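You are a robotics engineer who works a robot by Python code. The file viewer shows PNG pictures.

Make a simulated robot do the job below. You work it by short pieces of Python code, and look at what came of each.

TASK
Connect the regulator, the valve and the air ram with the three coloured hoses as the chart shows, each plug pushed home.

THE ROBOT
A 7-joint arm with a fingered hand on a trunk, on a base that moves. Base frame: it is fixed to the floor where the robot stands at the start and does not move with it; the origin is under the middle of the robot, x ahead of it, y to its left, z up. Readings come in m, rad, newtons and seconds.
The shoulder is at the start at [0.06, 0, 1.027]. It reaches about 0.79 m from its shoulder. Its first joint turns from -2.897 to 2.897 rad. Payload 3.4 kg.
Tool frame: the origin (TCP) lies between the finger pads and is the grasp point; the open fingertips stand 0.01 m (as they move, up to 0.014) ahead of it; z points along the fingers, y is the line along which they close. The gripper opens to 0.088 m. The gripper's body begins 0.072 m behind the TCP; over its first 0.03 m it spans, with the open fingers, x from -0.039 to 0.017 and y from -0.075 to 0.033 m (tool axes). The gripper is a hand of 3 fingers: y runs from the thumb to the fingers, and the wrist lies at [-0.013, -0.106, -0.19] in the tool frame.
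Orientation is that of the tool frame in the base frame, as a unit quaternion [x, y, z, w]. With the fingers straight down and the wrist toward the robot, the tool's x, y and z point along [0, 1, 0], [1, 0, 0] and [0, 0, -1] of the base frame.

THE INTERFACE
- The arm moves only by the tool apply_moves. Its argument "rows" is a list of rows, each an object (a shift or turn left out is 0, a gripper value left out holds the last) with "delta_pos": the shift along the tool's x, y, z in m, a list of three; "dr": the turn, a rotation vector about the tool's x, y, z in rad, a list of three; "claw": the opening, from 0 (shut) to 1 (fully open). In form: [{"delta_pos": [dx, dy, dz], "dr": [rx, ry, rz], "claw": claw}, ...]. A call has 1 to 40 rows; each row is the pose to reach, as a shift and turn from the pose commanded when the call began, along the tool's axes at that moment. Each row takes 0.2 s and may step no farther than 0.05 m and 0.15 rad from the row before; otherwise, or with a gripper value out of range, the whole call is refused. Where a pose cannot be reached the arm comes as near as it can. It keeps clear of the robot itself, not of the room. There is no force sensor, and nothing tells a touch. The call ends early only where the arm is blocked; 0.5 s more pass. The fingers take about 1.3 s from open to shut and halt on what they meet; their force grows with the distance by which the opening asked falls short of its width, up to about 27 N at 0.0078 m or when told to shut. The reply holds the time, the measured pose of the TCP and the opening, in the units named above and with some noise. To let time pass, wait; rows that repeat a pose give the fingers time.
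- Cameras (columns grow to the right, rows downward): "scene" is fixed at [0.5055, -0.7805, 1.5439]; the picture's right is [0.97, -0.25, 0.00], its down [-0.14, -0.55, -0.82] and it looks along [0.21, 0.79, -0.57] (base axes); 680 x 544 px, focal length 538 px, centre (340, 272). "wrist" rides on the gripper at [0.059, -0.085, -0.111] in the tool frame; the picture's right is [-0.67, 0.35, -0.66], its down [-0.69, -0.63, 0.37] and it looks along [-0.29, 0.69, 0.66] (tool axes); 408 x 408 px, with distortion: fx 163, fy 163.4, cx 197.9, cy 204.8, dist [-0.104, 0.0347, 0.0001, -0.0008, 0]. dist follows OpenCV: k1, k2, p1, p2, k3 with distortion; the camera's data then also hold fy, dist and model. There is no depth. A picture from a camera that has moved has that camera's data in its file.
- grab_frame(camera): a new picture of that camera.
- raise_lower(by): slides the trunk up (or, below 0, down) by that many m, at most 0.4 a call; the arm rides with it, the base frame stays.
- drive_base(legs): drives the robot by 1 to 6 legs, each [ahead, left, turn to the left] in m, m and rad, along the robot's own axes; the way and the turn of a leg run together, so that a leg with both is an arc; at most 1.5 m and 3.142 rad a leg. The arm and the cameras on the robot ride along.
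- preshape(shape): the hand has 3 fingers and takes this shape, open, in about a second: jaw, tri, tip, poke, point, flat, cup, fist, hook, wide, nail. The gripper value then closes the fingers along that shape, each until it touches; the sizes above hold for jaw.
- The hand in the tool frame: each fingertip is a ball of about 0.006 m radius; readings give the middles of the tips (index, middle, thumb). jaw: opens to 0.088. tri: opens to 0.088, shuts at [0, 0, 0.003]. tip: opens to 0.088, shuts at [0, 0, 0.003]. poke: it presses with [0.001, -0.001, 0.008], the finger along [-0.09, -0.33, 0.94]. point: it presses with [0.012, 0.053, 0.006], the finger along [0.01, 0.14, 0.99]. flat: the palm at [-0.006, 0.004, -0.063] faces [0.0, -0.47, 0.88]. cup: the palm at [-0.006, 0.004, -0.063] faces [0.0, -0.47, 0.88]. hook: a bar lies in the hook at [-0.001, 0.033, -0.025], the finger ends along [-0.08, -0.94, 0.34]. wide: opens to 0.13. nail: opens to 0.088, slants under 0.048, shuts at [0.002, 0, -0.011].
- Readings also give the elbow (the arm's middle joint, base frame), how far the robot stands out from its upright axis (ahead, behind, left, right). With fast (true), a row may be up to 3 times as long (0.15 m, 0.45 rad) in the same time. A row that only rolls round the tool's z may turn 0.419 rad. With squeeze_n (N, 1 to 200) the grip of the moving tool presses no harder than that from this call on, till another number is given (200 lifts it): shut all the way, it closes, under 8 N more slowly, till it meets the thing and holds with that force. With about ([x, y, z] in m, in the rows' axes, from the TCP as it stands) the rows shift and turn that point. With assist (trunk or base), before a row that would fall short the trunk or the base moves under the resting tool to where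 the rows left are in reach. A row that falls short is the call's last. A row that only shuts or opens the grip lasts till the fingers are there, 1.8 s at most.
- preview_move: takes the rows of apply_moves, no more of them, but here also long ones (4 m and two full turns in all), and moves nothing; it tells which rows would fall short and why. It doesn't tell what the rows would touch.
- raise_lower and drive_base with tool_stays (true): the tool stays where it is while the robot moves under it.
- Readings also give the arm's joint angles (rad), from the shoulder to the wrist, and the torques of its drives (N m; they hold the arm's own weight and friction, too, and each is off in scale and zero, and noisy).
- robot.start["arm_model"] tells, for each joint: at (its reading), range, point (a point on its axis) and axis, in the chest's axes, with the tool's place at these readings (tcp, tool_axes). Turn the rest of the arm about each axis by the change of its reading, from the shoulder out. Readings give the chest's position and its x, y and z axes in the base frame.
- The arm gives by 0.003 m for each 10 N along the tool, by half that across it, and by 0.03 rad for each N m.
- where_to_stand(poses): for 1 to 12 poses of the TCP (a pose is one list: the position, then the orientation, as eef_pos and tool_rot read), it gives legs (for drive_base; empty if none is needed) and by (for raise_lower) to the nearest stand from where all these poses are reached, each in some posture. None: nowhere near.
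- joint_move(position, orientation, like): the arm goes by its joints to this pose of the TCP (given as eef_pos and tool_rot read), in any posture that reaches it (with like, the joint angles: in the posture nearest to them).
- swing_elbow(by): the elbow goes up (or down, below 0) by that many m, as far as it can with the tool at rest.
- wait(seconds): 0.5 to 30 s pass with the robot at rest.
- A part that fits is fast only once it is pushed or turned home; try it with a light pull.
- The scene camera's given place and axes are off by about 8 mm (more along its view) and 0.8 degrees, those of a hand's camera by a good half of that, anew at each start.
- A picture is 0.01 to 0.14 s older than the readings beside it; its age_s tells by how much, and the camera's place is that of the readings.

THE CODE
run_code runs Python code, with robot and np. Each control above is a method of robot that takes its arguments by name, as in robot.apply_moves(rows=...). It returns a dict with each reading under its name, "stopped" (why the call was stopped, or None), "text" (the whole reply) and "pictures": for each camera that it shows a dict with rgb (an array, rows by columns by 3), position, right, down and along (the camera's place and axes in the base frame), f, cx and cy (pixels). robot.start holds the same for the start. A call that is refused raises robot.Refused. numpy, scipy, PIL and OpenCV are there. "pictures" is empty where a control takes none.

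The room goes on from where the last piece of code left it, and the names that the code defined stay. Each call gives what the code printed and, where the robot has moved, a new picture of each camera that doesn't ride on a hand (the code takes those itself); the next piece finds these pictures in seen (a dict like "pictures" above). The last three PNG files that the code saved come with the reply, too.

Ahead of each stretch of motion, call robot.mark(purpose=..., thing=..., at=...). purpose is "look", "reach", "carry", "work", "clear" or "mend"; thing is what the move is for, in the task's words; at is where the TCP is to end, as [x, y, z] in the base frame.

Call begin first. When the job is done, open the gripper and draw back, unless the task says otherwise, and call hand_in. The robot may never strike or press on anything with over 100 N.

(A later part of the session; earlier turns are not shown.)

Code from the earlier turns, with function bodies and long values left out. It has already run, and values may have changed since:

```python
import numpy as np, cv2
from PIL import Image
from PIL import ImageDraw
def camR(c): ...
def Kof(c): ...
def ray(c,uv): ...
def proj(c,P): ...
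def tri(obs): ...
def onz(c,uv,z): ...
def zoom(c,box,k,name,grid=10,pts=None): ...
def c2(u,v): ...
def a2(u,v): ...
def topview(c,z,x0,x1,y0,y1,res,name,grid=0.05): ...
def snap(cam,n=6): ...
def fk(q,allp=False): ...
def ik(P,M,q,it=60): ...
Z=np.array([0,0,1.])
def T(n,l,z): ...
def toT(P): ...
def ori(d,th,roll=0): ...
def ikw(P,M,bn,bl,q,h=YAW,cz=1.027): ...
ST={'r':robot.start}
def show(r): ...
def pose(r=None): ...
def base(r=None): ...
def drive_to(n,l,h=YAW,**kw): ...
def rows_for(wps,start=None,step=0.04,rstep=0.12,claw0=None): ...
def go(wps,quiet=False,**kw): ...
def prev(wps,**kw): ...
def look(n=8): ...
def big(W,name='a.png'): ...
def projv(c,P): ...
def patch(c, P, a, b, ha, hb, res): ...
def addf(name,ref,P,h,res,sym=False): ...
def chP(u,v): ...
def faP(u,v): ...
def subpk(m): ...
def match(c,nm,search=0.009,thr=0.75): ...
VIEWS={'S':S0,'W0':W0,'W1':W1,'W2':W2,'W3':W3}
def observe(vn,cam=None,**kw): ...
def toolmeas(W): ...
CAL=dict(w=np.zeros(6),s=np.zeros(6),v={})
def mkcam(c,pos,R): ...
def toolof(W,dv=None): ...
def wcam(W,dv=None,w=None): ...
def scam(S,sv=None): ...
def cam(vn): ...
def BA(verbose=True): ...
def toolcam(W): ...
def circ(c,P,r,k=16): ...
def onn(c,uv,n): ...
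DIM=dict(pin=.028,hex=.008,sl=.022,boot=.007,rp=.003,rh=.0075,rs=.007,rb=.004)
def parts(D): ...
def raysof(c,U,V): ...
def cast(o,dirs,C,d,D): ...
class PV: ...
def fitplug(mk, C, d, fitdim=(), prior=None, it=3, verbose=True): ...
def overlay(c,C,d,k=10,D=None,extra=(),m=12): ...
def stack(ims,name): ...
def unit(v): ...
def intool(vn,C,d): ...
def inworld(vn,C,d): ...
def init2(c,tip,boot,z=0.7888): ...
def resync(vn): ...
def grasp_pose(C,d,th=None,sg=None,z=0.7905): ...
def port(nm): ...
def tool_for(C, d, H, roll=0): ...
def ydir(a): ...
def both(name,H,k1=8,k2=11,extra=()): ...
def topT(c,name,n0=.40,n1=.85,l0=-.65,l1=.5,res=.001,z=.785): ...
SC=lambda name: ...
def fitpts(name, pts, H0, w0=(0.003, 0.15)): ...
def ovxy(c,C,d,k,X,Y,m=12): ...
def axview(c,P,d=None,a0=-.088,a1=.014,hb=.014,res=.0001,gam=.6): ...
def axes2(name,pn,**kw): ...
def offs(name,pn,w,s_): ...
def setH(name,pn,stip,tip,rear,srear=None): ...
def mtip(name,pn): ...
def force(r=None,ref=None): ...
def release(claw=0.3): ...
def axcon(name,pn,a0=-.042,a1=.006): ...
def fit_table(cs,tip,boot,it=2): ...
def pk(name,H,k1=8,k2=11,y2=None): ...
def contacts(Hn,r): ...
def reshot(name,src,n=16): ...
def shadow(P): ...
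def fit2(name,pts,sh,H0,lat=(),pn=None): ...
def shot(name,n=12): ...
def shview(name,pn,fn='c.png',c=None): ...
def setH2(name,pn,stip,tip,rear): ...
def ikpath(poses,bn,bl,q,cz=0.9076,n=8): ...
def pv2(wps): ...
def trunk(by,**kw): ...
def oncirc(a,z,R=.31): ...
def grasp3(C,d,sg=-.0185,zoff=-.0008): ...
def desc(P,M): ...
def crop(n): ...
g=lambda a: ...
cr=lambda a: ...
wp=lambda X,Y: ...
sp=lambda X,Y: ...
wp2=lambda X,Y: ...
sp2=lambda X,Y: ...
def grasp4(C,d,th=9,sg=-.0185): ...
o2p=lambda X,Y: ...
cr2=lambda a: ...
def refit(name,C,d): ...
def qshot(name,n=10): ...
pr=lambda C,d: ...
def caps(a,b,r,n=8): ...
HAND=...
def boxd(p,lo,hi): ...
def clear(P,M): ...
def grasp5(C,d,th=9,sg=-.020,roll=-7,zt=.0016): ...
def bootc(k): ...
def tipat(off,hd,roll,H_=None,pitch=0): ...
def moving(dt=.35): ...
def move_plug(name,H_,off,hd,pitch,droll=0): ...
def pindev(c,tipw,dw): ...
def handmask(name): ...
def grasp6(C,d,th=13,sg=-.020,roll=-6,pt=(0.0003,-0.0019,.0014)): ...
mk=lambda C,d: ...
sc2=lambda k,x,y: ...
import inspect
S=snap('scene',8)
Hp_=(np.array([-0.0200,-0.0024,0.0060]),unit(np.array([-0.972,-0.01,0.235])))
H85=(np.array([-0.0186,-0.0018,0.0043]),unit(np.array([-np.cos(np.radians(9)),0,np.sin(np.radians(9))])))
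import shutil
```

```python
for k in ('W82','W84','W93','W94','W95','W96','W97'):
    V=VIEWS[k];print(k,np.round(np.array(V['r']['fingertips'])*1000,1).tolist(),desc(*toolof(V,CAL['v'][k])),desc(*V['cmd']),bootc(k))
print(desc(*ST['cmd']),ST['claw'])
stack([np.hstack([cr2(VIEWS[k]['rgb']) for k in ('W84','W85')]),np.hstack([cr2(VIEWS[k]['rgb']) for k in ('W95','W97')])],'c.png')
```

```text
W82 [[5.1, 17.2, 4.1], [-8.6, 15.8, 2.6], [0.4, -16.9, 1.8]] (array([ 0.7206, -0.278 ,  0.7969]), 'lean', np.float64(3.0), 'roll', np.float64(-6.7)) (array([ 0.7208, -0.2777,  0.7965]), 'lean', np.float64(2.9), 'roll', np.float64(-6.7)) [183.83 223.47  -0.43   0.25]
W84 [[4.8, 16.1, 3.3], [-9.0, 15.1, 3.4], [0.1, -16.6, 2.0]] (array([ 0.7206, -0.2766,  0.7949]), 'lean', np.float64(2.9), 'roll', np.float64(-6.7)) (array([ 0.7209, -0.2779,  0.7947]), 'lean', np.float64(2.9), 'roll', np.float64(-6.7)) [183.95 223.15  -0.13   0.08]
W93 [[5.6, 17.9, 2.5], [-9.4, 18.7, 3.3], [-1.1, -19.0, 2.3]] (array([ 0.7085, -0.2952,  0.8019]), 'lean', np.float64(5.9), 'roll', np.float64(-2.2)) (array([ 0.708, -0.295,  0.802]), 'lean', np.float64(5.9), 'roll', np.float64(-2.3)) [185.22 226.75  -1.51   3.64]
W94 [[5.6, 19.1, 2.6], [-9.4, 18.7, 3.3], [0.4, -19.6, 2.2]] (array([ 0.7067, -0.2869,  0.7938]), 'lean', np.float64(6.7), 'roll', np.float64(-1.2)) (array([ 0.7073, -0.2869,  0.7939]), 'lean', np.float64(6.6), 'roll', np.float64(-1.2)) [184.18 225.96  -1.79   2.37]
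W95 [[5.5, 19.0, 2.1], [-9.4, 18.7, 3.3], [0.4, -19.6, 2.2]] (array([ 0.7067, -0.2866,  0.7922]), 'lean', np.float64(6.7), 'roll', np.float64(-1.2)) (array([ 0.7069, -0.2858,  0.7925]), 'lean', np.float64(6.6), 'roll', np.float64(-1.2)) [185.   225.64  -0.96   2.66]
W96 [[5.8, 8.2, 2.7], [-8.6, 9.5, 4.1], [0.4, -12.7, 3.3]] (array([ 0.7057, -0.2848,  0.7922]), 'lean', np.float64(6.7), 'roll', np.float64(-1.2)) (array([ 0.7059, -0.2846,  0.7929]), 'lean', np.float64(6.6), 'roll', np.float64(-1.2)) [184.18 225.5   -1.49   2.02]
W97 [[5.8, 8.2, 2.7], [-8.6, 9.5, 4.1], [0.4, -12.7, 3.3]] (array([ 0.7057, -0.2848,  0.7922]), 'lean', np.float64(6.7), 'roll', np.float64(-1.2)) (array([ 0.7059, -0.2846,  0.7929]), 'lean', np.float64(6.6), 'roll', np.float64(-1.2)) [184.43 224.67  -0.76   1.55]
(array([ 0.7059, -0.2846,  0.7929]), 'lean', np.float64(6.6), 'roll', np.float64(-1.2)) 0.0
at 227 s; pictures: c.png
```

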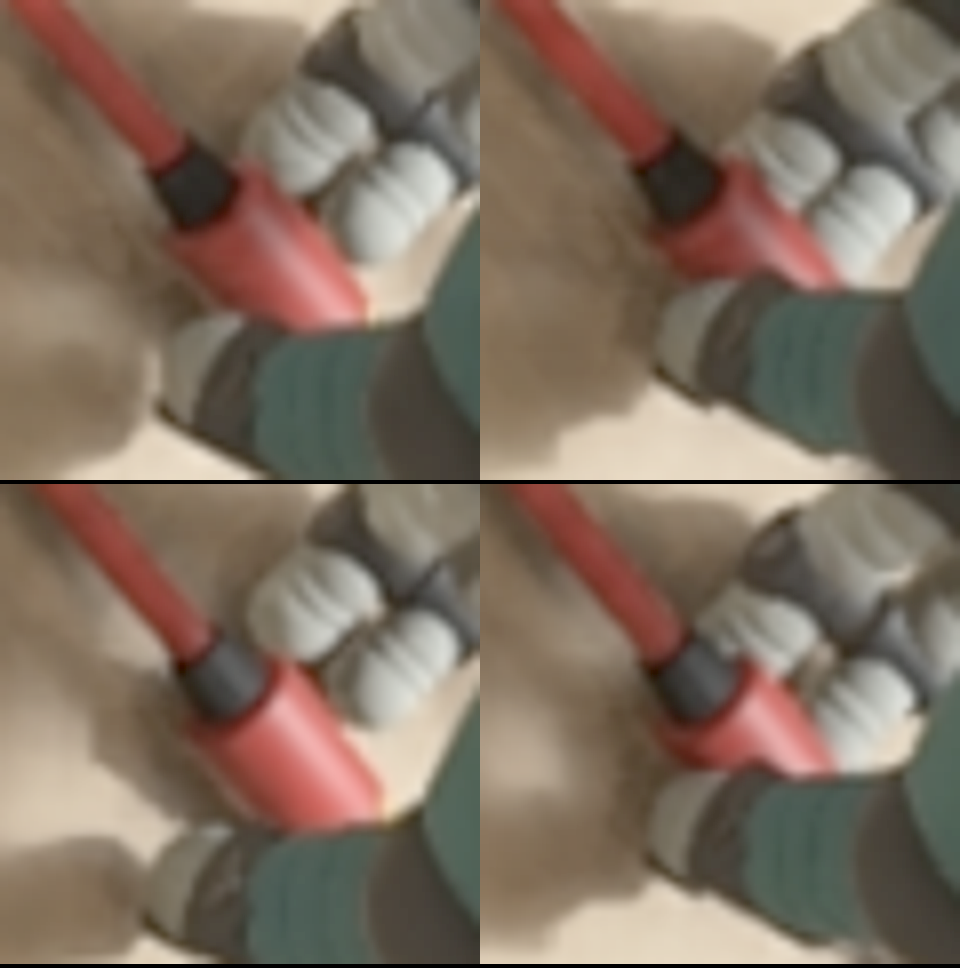

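```python
P,M=ST['cmd'];dT=unit(np.array([-0.975,0,0.22]))
P2=P+M@dT*0.003
robot.mark(purpose='mend',thing='red plug for port A',at=[float(v) for v in P2])
go([(P,M,0.23),(P2,M,0.23)])
shot('W98');print(bootc('W98'))
stack([np.hstack([cr2(VIEWS[k]['rgb']) for k in ('W84','W98')])],'c.png')
H98=(Hp_[0]-dT*.003,Hp_[1]);both('W98',H98,k2=14)
```

```text
t 228.7 stop None TCP(T) [ 0.7082 -0.2822  0.7905] gap 0.0192 q [ 0.33  1.13  0.37  0.87 -0.01  1.62 -2.57] base [0.2536, -0.1681, 0.38]
  err(T) mm [ 0.4422  0.185  -1.9061] rot [-0.0018  0.0008 -0.0036] rows 2
W98 1 ['lOUT']
 off mm [-0.3924  0.0254 -0.6757] rot [-0.0013  0.0002 -0.0013] tips [[0.0058, 0.0158, 0.0026], [-0.0091, 0.016, 0.0036], [0.0003, -0.0162, 0.0032]] tq [-0.5, -11.48, 1.61, -4.0, 0.27, 0.26, 0.05]
[184.37 221.89   1.    -0.61]
at 229 s; pictures: scene, c.png, b.png
```

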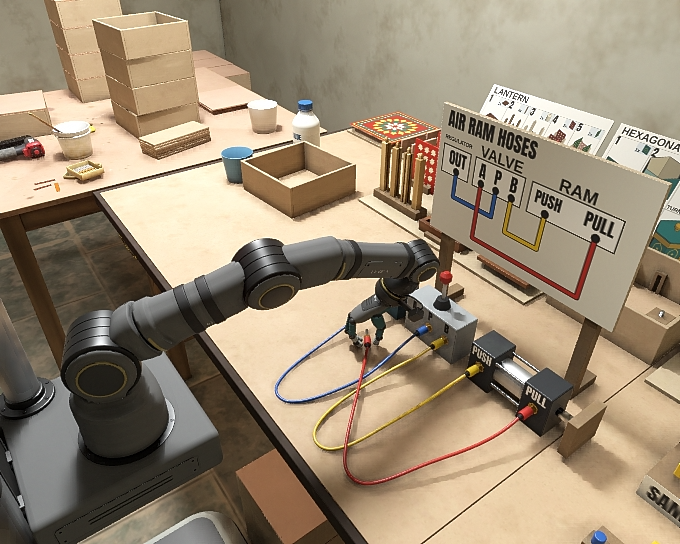

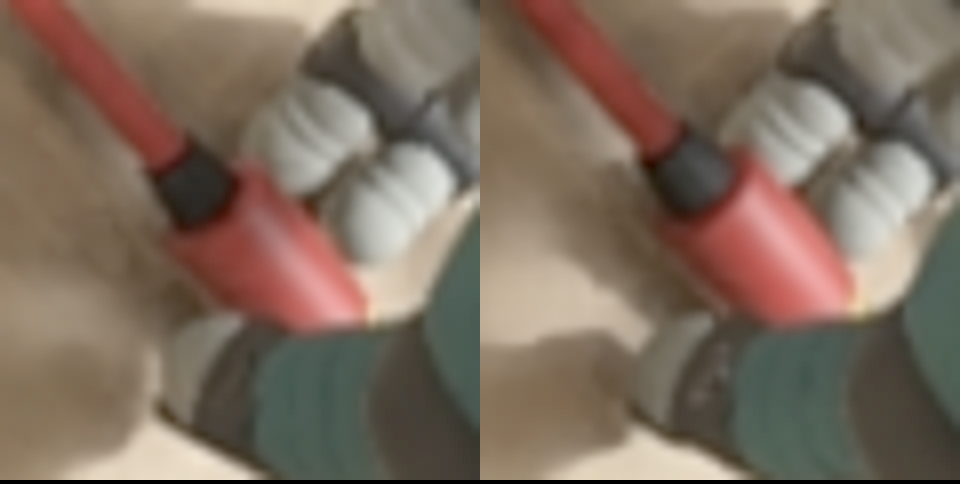

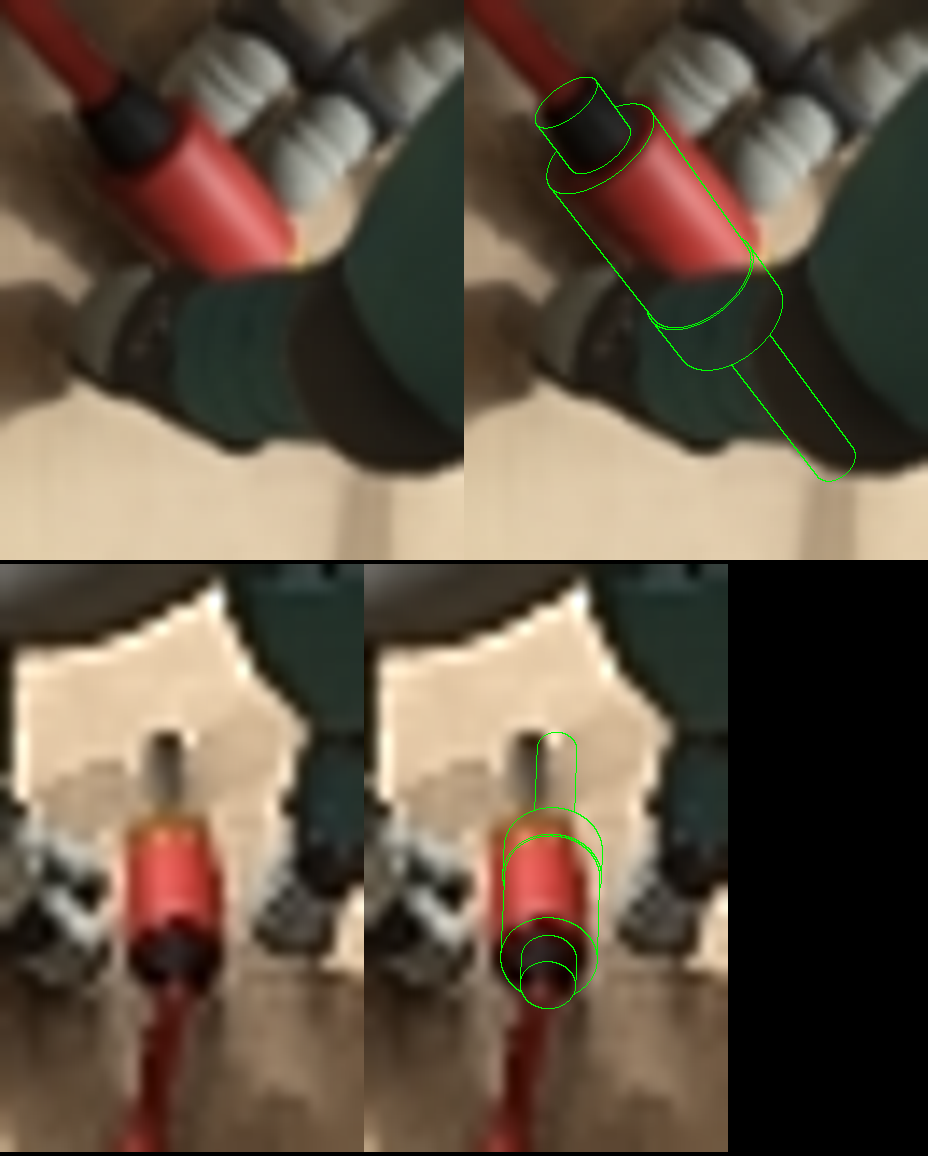

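```python
P,M=ST['cmd']
robot.mark(purpose='reach',thing='red plug for port A',at=[float(v) for v in P])
go([(P,M,0.0)],squeeze_n=24)
shot('W99');print(bootc('W99'),moving())
stack([np.hstack([cr2(VIEWS[k]['rgb']) for k in ('W85','W99')])],'c.png')
both('W99',H98,k2=14)
```

```text
t 229.8 stop None TCP(T) [ 0.7085 -0.282   0.7904] gap 0.0095 q [ 0.33  1.13  0.37  0.87 -0.01  1.62 -2.57] base [0.2536, -0.1681, 0.38]
  err(T) mm [ 0.7368  0.3928 -2.0061] rot [ 0.0016 -0.0044 -0.0005] rows 1
W99 1 ['lOUT']
 off mm [ 0.1374  0.1702 -1.0062] rot [ 0.0005 -0.0027  0.0001] tips [[0.0045, 0.0097, 0.0029], [-0.0094, 0.0115, 0.0051], [0.0015, -0.0105, 0.0023]] tq [0.15, -11.97, 1.46, -3.94, 0.22, 0.29, 0.03]
[186.43 219.74   3.97  -0.9 ] 8.871404956165682
at 230 s; pictures: scene, c.png, b.png
```

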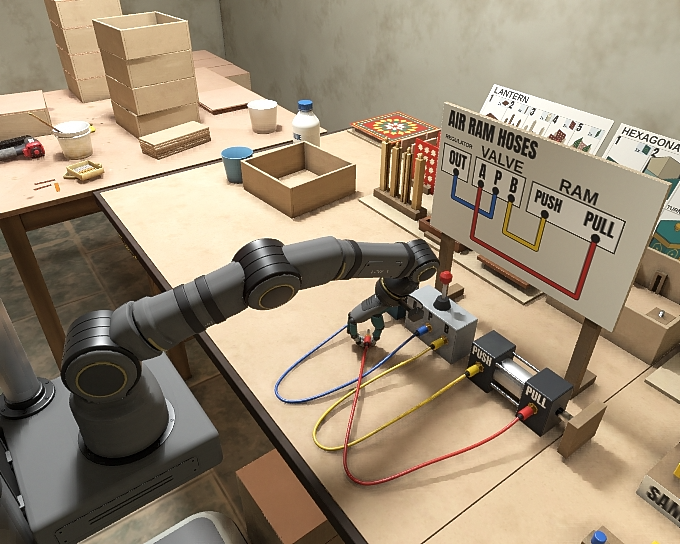

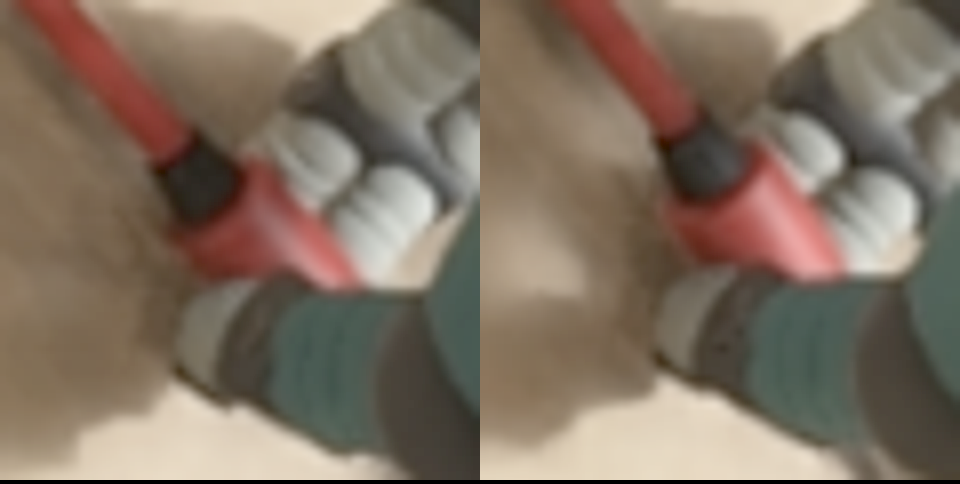

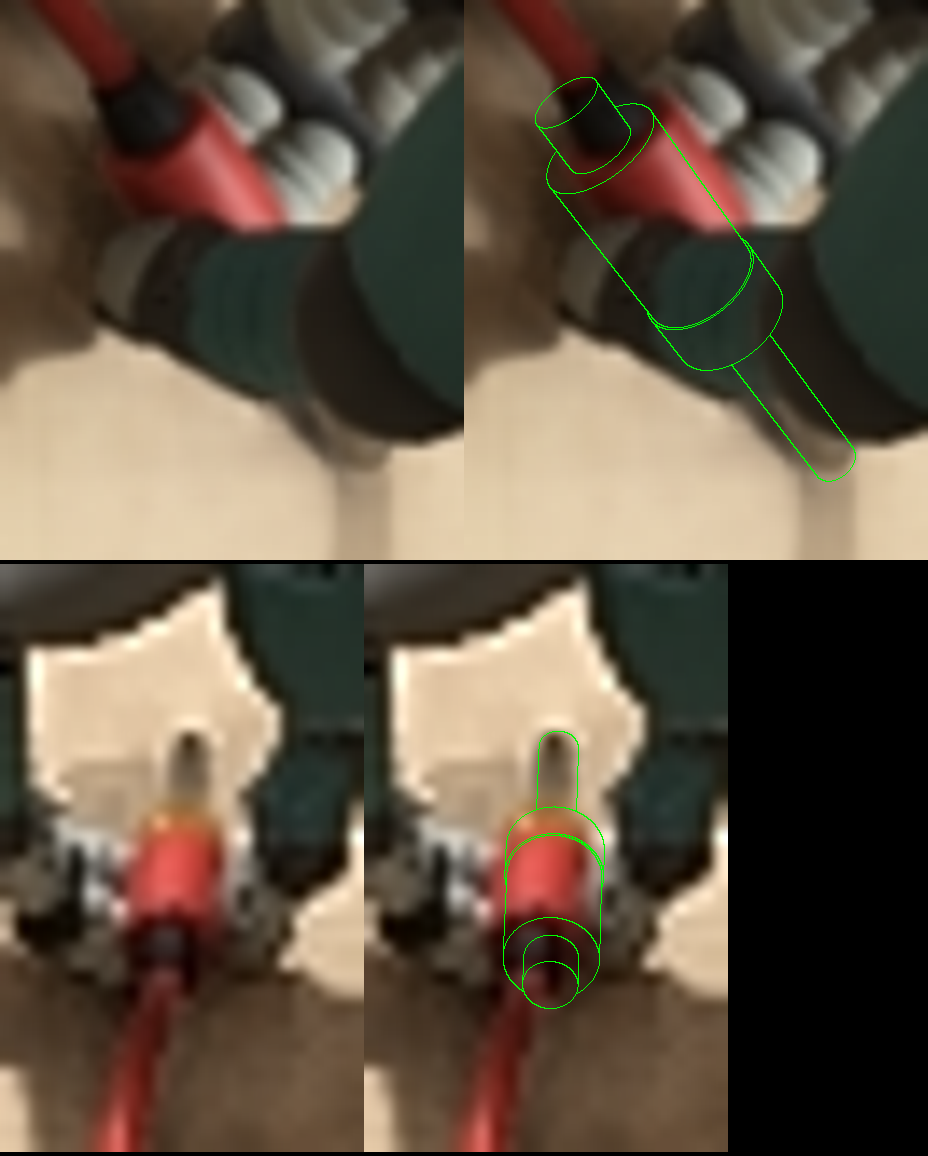

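```python
w,s=pk('W99',H98,8,14)
# picks in the right-hand (overlay) panels mapped through the raw panels
pts=[('w',-0.0335,(186.43,219.74),.4),('s',0.027,s(189,745),.35),('s',-0.0335,s(168,950),.4),('s',-0.012,s(180,860),(.3,2.)),('w',0.027,w(360,448),1.2)]
pts=[(c,a,uv,np.array(sg)) for c,a,uv,sg in pts]
H99=fitpts('W99',pts,H98);print(H99,np.degrees(np.arcsin(H99[1][1:])))
contacts(H99,VIEWS['W99']['r'])
# same for the good grip
w,s=pk('W85',H85,8,14)
pts=[('w',-0.0335,(184.29,222.43),.4),('s',0.027,s(190,745),.35),('s',-0.0335,s(243,930),.4),('s',-0.012,s(222,845),(.3,2.))]
pts=[(c,a,uv,np.array(sg)) for c,a,uv,sg in pts]
H85b=fitpts('W85',pts,H85);print(H85b,np.degrees(np.arcsin(H85b[1][1:])))
contacts(H85b,VIEWS['W85']['r'])
both('W99',H99,k2=14)
C,d=inworld('W99',*H99);print(toT(C),toT(d))
```

```text
res [ 0.9 -0.1  0.2  0.7  1.1  1.8 -0.   0.8  1.2  0.2 -0.2  0.3 -0.4 -0.1  0.1]
(array([-0.0176, -0.0014,  0.0041]), array([-0.968 , -0.0277,  0.2496])) [-1.5862 14.4523]
s -22.0 dist 11.3 angle(+ = tip beyond the axis) 22
s -8.1 dist 13.0 angle(+ = tip beyond the axis) 14
s -18.7 dist 10.1 angle(+ = tip beyond the axis) 17
res [ 0.5 -0.1 -0.2 -0.   0.3  0.8  0.5  0.7 -0.1 -0.1 -0.  -0.   0.1]
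(array([-0.0188, -0.002 ,  0.0043]), array([-0.9865, -0.001 ,  0.1641])) [-0.0601  9.4425]
s -23.9 dist 10.8 angle(+ = tip beyond the axis) 12
s -10.3 dist 11.5 angle(+ = tip beyond the axis) 4
s -18.7 dist 10.5 angle(+ = tip beyond the axis) 4
[ 0.7202 -0.2692  0.7885] [ 0.6438  0.7412 -0.19  ]
at 230 s; pictures: b.png
```

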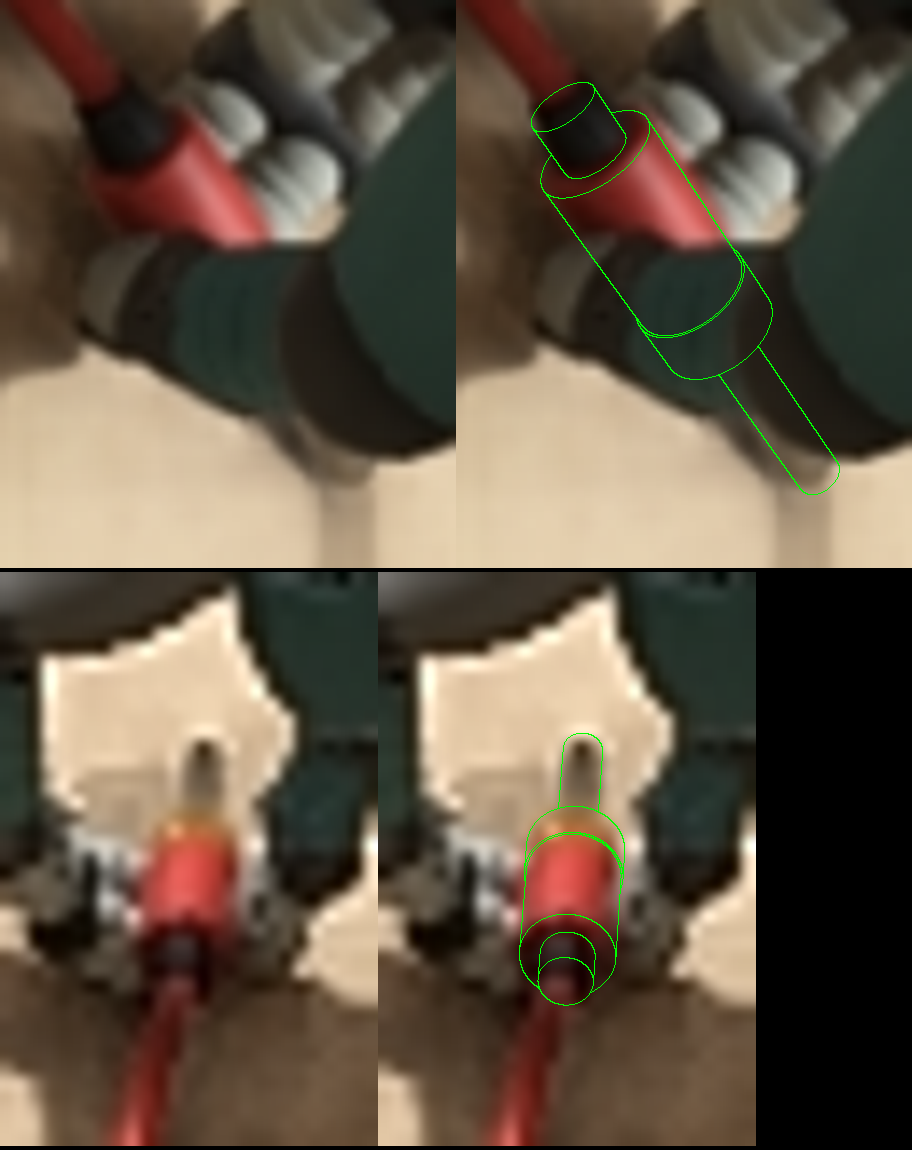

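```python
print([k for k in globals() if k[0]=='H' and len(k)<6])
ks=['W12','W22','W29','W44','W58','W67','W76','W81','W83','W85','W97','W99']
ims=[]
for k in ks:
    im=Image.fromarray(cr2(VIEWS[k]['rgb'])).resize((360,360));ImageDraw.Draw(im).text((5,345),k,fill=(255,255,0));ims.append(np.array(im))
stack([np.hstack(ims[i:i+4]) for i in (0,4,8)],'c.png')
for k in ks: print(k,desc(*toolof(VIEWS[k],CAL['v'][k])),VIEWS[k]['r'].get('gripper opening',None))
print(VIEWS['W99']['r'].keys())
```

```text
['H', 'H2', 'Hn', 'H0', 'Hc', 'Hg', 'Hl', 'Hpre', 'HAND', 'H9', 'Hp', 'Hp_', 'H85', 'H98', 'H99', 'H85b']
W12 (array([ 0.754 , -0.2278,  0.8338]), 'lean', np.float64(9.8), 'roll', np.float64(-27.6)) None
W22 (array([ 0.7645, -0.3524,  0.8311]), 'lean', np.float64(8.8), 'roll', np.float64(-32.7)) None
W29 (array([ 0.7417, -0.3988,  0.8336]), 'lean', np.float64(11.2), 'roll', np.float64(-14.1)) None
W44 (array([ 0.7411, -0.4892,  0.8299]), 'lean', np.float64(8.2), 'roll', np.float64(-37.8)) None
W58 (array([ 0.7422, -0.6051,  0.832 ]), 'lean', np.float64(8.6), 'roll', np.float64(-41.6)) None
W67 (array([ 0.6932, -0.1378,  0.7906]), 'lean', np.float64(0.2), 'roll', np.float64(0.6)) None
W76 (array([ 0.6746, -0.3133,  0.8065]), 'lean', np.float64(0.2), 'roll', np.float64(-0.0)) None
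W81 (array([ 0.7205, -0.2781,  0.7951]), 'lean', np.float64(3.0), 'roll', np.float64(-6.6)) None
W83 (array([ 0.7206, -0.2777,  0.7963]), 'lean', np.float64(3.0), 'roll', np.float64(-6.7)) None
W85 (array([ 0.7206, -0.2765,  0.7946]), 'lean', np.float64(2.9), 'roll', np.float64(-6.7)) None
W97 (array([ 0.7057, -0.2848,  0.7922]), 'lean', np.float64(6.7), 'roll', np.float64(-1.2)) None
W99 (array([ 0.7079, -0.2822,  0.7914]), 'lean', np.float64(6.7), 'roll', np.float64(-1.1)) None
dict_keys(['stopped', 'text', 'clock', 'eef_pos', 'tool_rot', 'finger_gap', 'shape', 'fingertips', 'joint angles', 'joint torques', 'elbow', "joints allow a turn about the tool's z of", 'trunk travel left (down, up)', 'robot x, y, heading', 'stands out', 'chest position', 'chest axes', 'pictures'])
at 230 s; pictures: c.png
```

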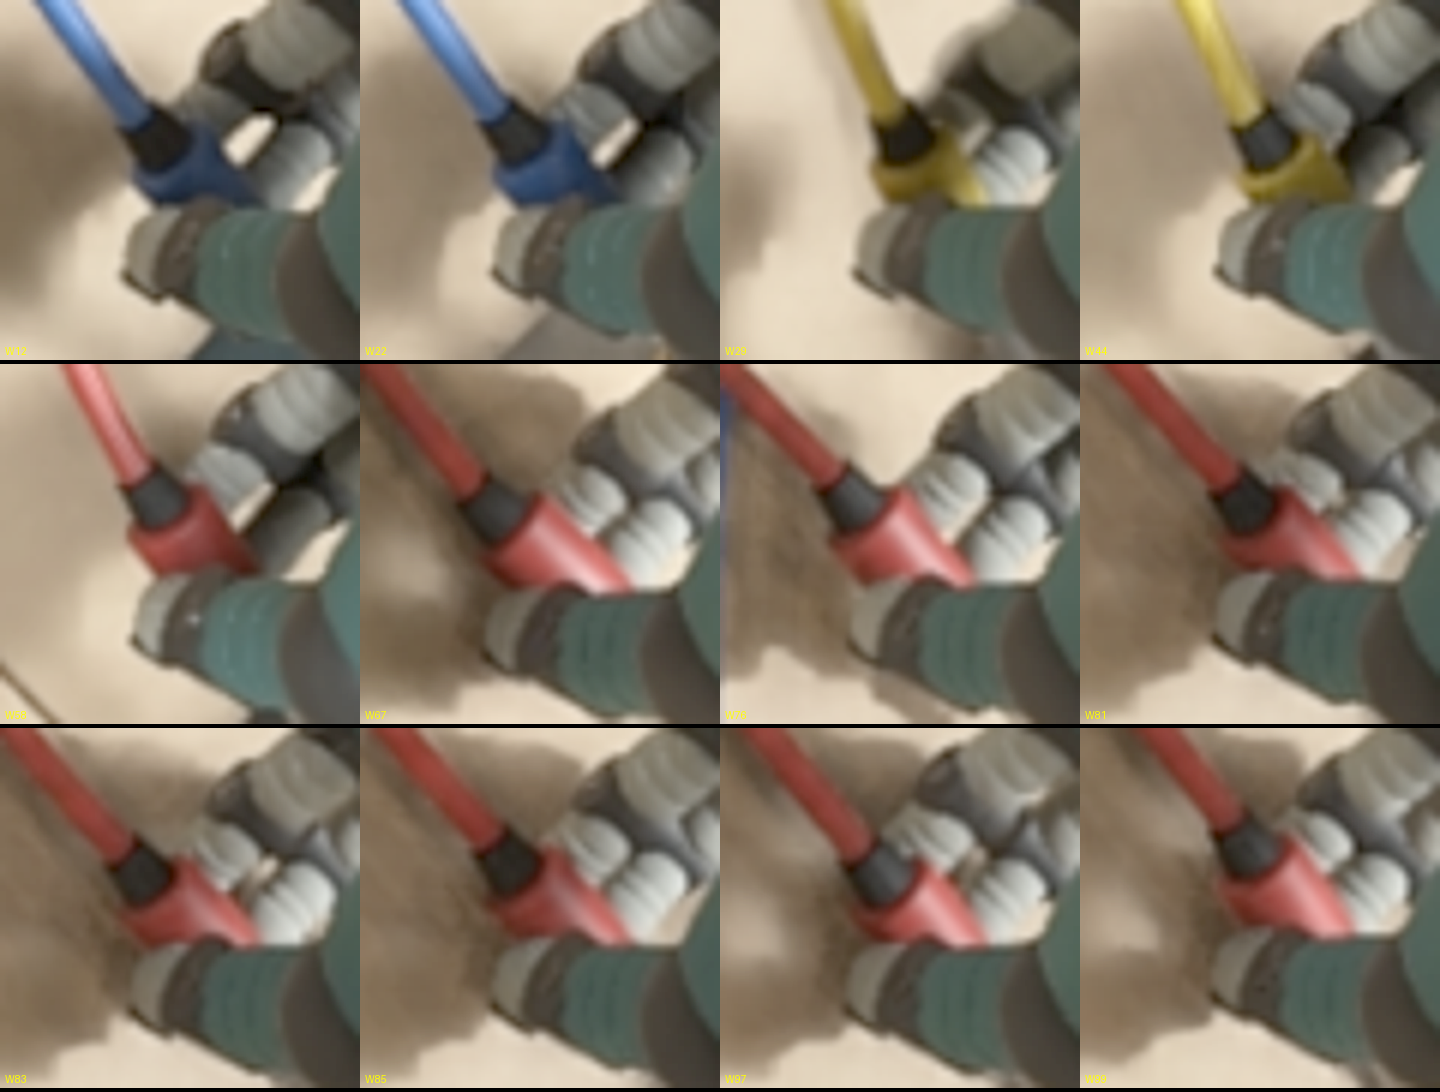

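```python
H=H99;TH=14
def vis(P,M,pt):
    o=SC('W99')['position'];v=unit(o-pt);m=9
    for c,r in HAND:
        q=P+M@c-pt;t=max(q@v,0);m=min(m,np.linalg.norm(q-v*t)-r)
    return round(m*1000)
for hd in (20,15,12,8):
    for roll in(-14,-20,-25,-30):
        P,M=tipat((-6,-1,0),hd,roll);C=P+M@H[0];d=M@H[1]
        print(hd,roll,[vis(P,M,C+d*s_) for s_ in(.029,.015,.003,-.035)],vis(P,M,port('A')),clear(P,M))
ims=[]
for k in('W86','W87','W88','W29'):
    c=SC(k);u,v=projv(c,toolof(VIEWS[k],CAL['v'][k])[0]).round().astype(int)
    ims.append(g(np.array(Image.fromarray(c['rgb'][v-45:v+25,u-30:u+40]).resize((560,560),Image.BICUBIC))))
    P,M=toolof(VIEWS[k],CAL['v'][k]);print(k,np.degrees(np.arctan2(-toT(M[:,0])[1],-toT(M[:,0])[0])),desc(P,M))
stack([np.hstack(ims[:2]),np.hstack(ims[2:])],'c.png')
```

```text
20 -14 [-12, -8, -2, 15] -15 {'lever': 51, 'knob': 77, 'valve': 35, 'reg': 59, 'Pplug': 1, 'OUTplug': 44, 'table': 38}
20 -20 [-13, -9, -3, 15] -12 {'lever': 57, 'knob': 77, 'valve': 36, 'reg': 59, 'Pplug': 1, 'OUTplug': 43, 'table': 36}
20 -25 [-9, -8, -3, 15] -8 {'lever': 59, 'knob': 77, 'valve': 36, 'reg': 59, 'Pplug': 1, 'OUTplug': 42, 'table': 35}
20 -30 [-4, -6, -5, 15] -2 {'lever': 61, 'knob': 77, 'valve': 37, 'reg': 59, 'Pplug': 2, 'OUTplug': 42, 'table': 33}
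15 -14 [-15, -17, -11, 13] -10 {'lever': 55, 'knob': 73, 'valve': 39, 'reg': 55, 'Pplug': 5, 'OUTplug': 39, 'table': 38}
15 -20 [-9, -7, -4, 15] -7 {'lever': 60, 'knob': 72, 'valve': 39, 'reg': 55, 'Pplug': 5, 'OUTplug': 37, 'table': 36}
15 -25 [-4, -6, -6, 15] -2 {'lever': 62, 'knob': 72, 'valve': 39, 'reg': 55, 'Pplug': 5, 'OUTplug': 37, 'table': 35}
15 -30 [1, -3, -7, 15] 3 {'lever': 64, 'knob': 72, 'valve': 39, 'reg': 55, 'Pplug': 6, 'OUTplug': 36, 'table': 33}
12 -14 [-12, -11, -11, 10] -8 {'lever': 57, 'knob': 70, 'valve': 40, 'reg': 52, 'Pplug': 7, 'OUTplug': 35, 'table': 38}
12 -20 [-6, -6, -6, 15] -4 {'lever': 62, 'knob': 69, 'valve': 40, 'reg': 52, 'Pplug': 8, 'OUTplug': 34, 'table': 36}
12 -25 [-1, -4, -7, 15] 1 {'lever': 64, 'knob': 69, 'valve': 40, 'reg': 52, 'Pplug': 8, 'OUTplug': 33, 'table': 35}
12 -30 [4, -1, -8, 15] 6 {'lever': 66, 'knob': 69, 'valve': 40, 'reg': 52, 'Pplug': 9, 'OUTplug': 33, 'table': 33}
8 -14 [-7, -10, -5, 7] -3 {'lever': 60, 'knob': 66, 'valve': 40, 'reg': 49, 'Pplug': 10, 'OUTplug': 31, 'table': 38}
8 -20 [-2, -4, -8, 15] 1 {'lever': 64, 'knob': 65, 'valve': 40, 'reg': 49, 'Pplug': 11, 'OUTplug': 29, 'table': 36}
8 -25 [3, -1, -7, 15] 5 {'lever': 67, 'knob': 65, 'valve': 40, 'reg': 49, 'Pplug': 11, 'OUTplug': 29, 'table': 35}
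8 -30 [8, 1, -7, 15] 10 {'lever': 69, 'knob': 65, 'valve': 40, 'reg': 49, 'Pplug': 12, 'OUTplug': 28, 'table': 33}
W86 37.25561081541474 (array([ 0.7227, -0.3004,  0.8272]), 'lean', np.float64(17.7), 'roll', np.float64(-12.0))
W87 16.468041279100213 (array([ 0.7452, -0.3164,  0.8307]), 'lean', np.float64(14.9), 'roll', np.float64(-27.7))
W88 6.417721484198545 (array([ 0.751 , -0.3086,  0.8305]), 'lean', np.float64(10.0), 'roll', np.float64(-31.7))
W29 12.102336430949915 (array([ 0.7417, -0.3988,  0.8336]), 'lean', np.float64(11.2), 'roll', np.float64(-14.1))
at 230 s; pictures: c.png
```

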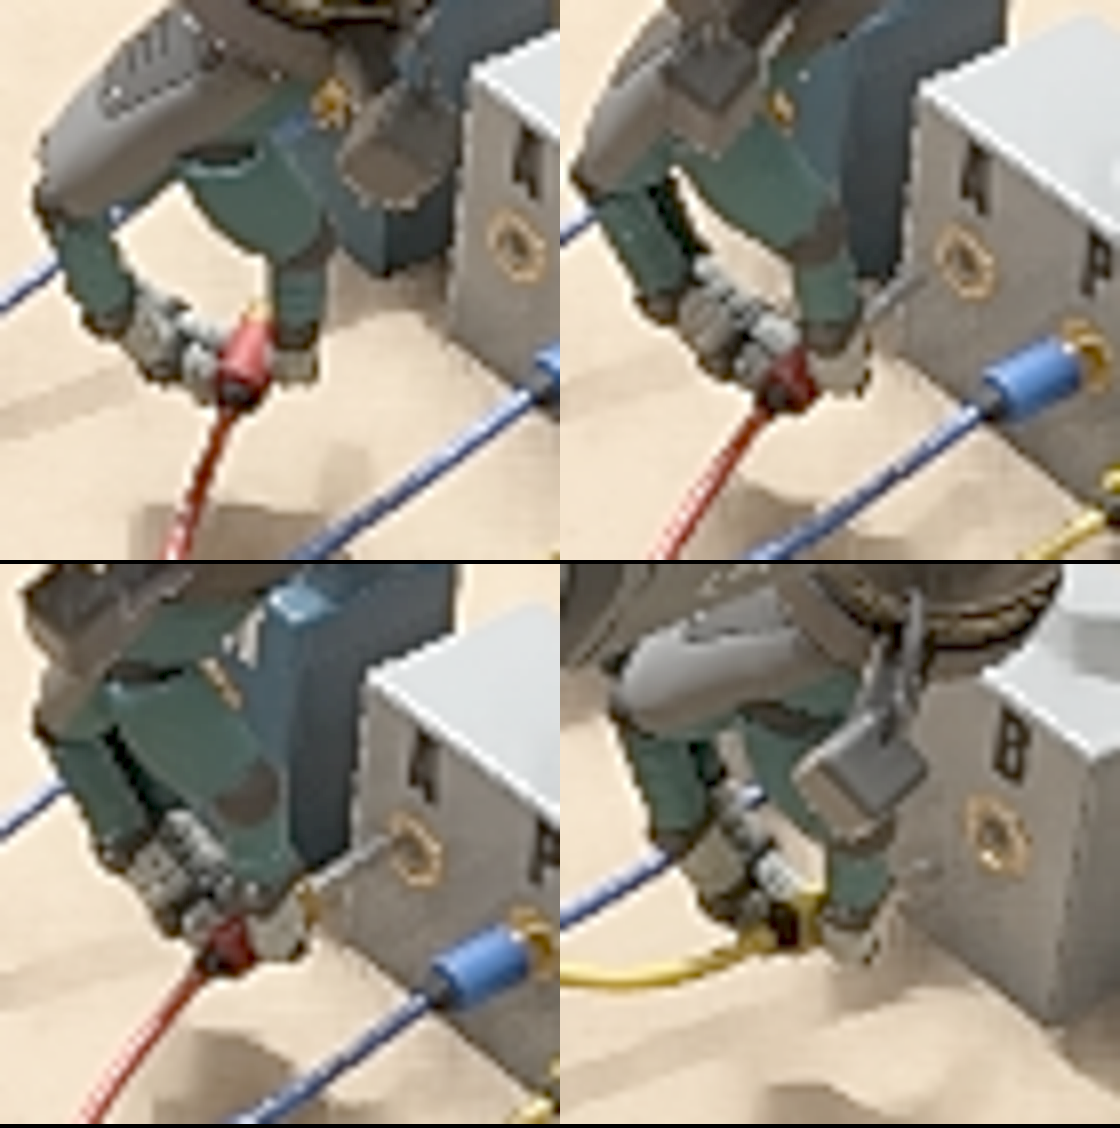

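```python
resync('W99')
C0,d0=inworld('W99',*H)
d1=unit(ydir(45)+Z*np.tan(np.radians(-6)))
w1=tool_for(C0+T(0.003,-0.008,0.016),d1,H,-8)
w2=tipat((-38,8,-1),30,-14)
w3=tipat((-10,-1.5,0),14,-21)
for w_ in(w1,w2,w3):print(desc(*w_),clear(*w_),toT(w_[0]+w_[1]@(H[0]+H[1]*.029)))
pv2([w1,w2,w3,tipat((30,0,0),0,-14)])
robot.mark(purpose='carry',thing='red plug to port A',at=[float(v) for v in w2[0]])
go([w1,w2],step=.012,rstep=.07)
qshot('W100');print(bootc('W99'),bootc('W100'))
stack([np.hstack([cr2(VIEWS[k]['rgb']) for k in ('W99','W100')])],'c.png')
both('W100',H,k2=14)
```

```text
(array([ 0.7099, -0.2894,  0.8058]), 'lean', np.float64(11.3), 'roll', np.float64(0.8)) {'lever': 53, 'knob': 86, 'valve': 59, 'reg': 81, 'Pplug': 34, 'OUTplug': 69, 'table': 15} [ 0.7436 -0.2568  0.8015]
(array([ 0.7269, -0.3241,  0.8288]), 'lean', np.float64(19.3), 'roll', np.float64(-4.4)) {'lever': 74, 'knob': 106, 'valve': 57, 'reg': 87, 'Pplug': 26, 'OUTplug': 69, 'table': 37} [ 0.7681 -0.3012  0.8294]
(array([ 0.7502, -0.3215,  0.8297]), 'lean', np.float64(18.9), 'roll', np.float64(-16.6)) {'lever': 65, 'knob': 75, 'valve': 43, 'reg': 58, 'Pplug': 9, 'OUTplug': 39, 'table': 36} [ 0.7961 -0.3107  0.8304]
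5 every row is in reach

t 231.9 stop None TCP(T) [ 0.7273 -0.325   0.8286] gap 0.0083 q [ 0.52  0.88  0.4   1.17  0.13  1.29 -2.51] base [0.2536, -0.1681, 0.38]
  err(T) mm [ 0.3463 -0.8955 -0.1789] rot [-0.0057 -0.0012  0.0038] rows 7
 drift 3
W100 4 ['A', 'lOUT', 'lA', 'lP']
 off mm [ 0.0649 -0.2598  1.0147] tips [[0.0045, 0.0097, 0.0029], [-0.0094, 0.0115, 0.0051], [0.0015, -0.0105, 0.0023]]
[186.43 219.74   3.97  -0.9 ] [185.62 220.47   2.87  -0.87]
at 232 s; pictures: scene, c.png, b.png
```

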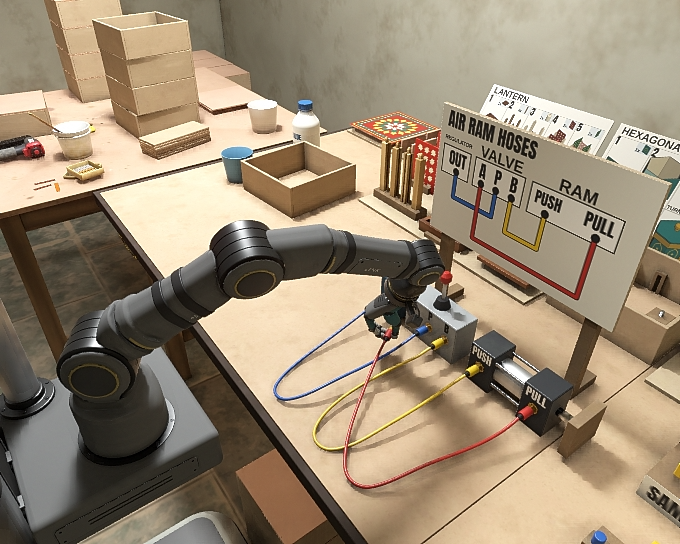

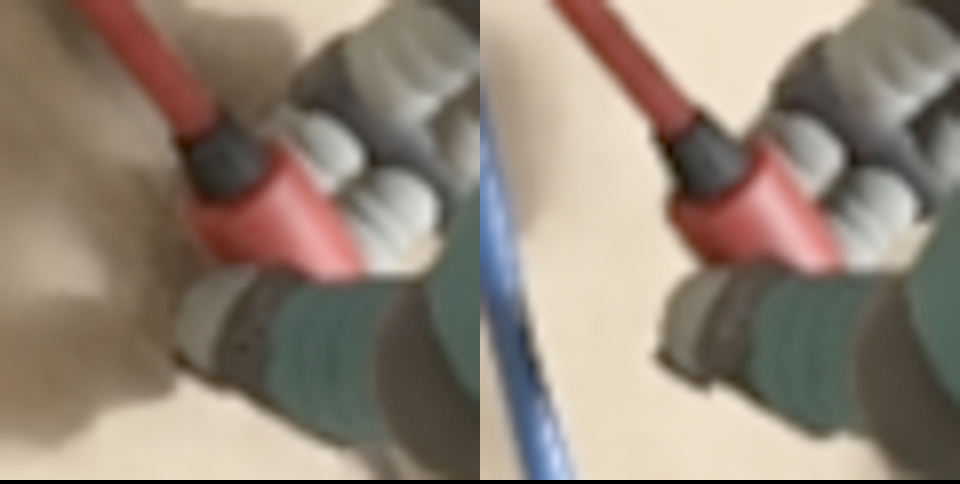

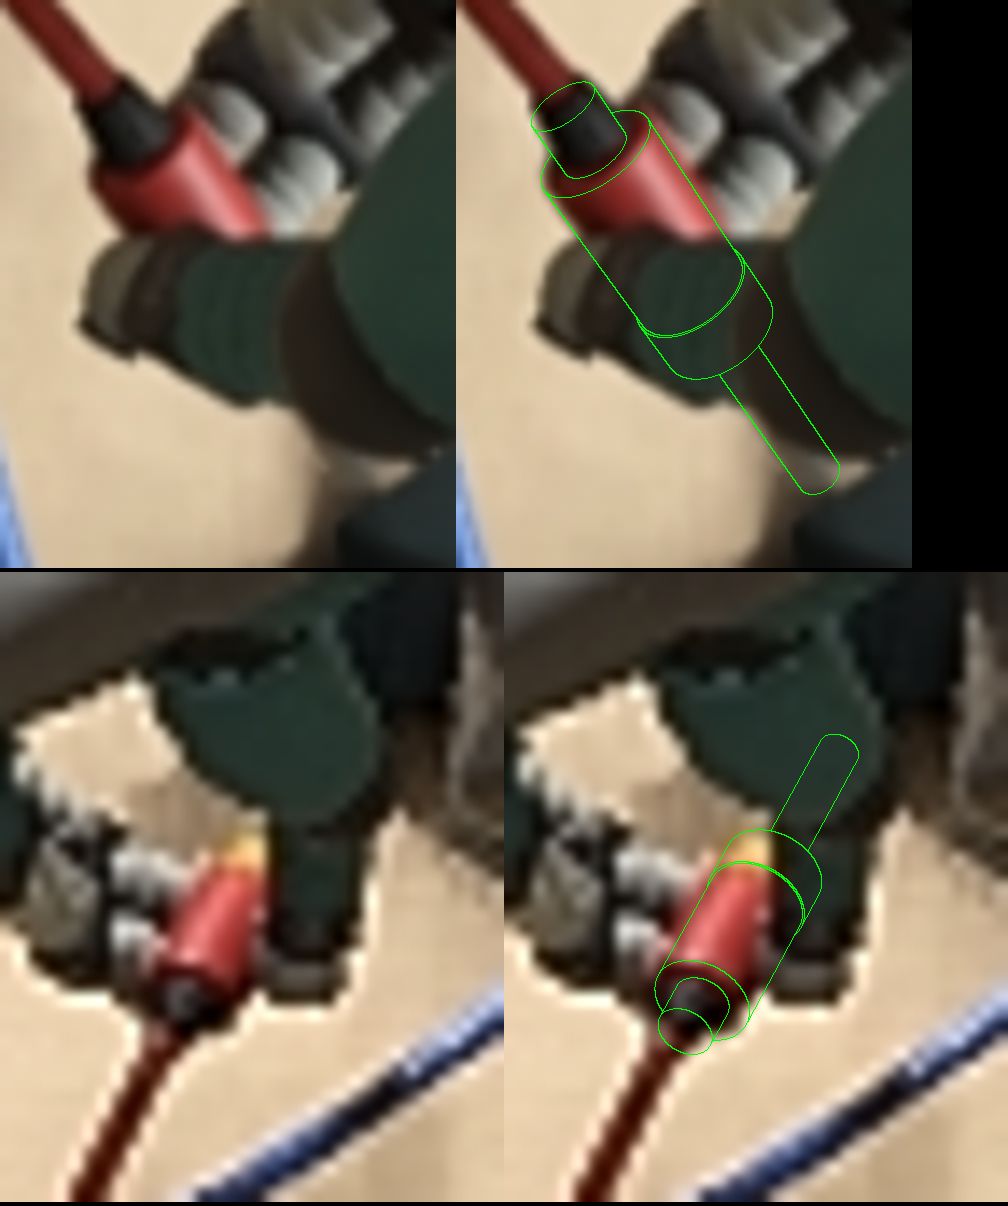

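```python
resync('W100')
H=(np.array([-0.0176,-0.0005,0.0046]),unit(np.array([-0.971,-0.005,0.235])))
w3=tipat((-10,-2,0),14,-21)
robot.mark(purpose='carry',thing='red plug to port A',at=[float(v) for v in w3[0]])
go([w3],step=.008,rstep=.06)
qshot('W101');print(bootc('W100'),bootc('W101'))
stack([np.hstack([cr2(VIEWS[k]['rgb']) for k in ('W100','W101')])],'c.png')
both('W101',H,k2=14,extra=[port('A')]);mtip('W101','A')
```

```text
t 233.5 stop None TCP(T) [ 0.7508 -0.3221  0.8308] gap 0.0083 q [ 0.44  0.82  0.33  1.23  0.13  1.08 -2.2 ] base [0.2536, -0.1681, 0.38]
  err(T) mm [0.6362 0.0672 0.278 ] rot [ 0.0092  0.0016 -0.0022] rows 6
 drift 8
W101 3 ['lA', 'lP', 'lB']
 off mm [ 0.0099 -0.0634 -0.2636] tips [[0.0045, 0.0097, 0.0029], [-0.0095, 0.0108, 0.0034], [0.0015, -0.0105, 0.0023]]
[185.62 220.47   2.87  -0.87] [187.53 219.44   5.    -0.42]
model tip [-9.9738 -2.1204 -0.287 ] [ 0.9706  0.2408 -0.0002]
at 234 s; pictures: scene, c.png, b.png
```

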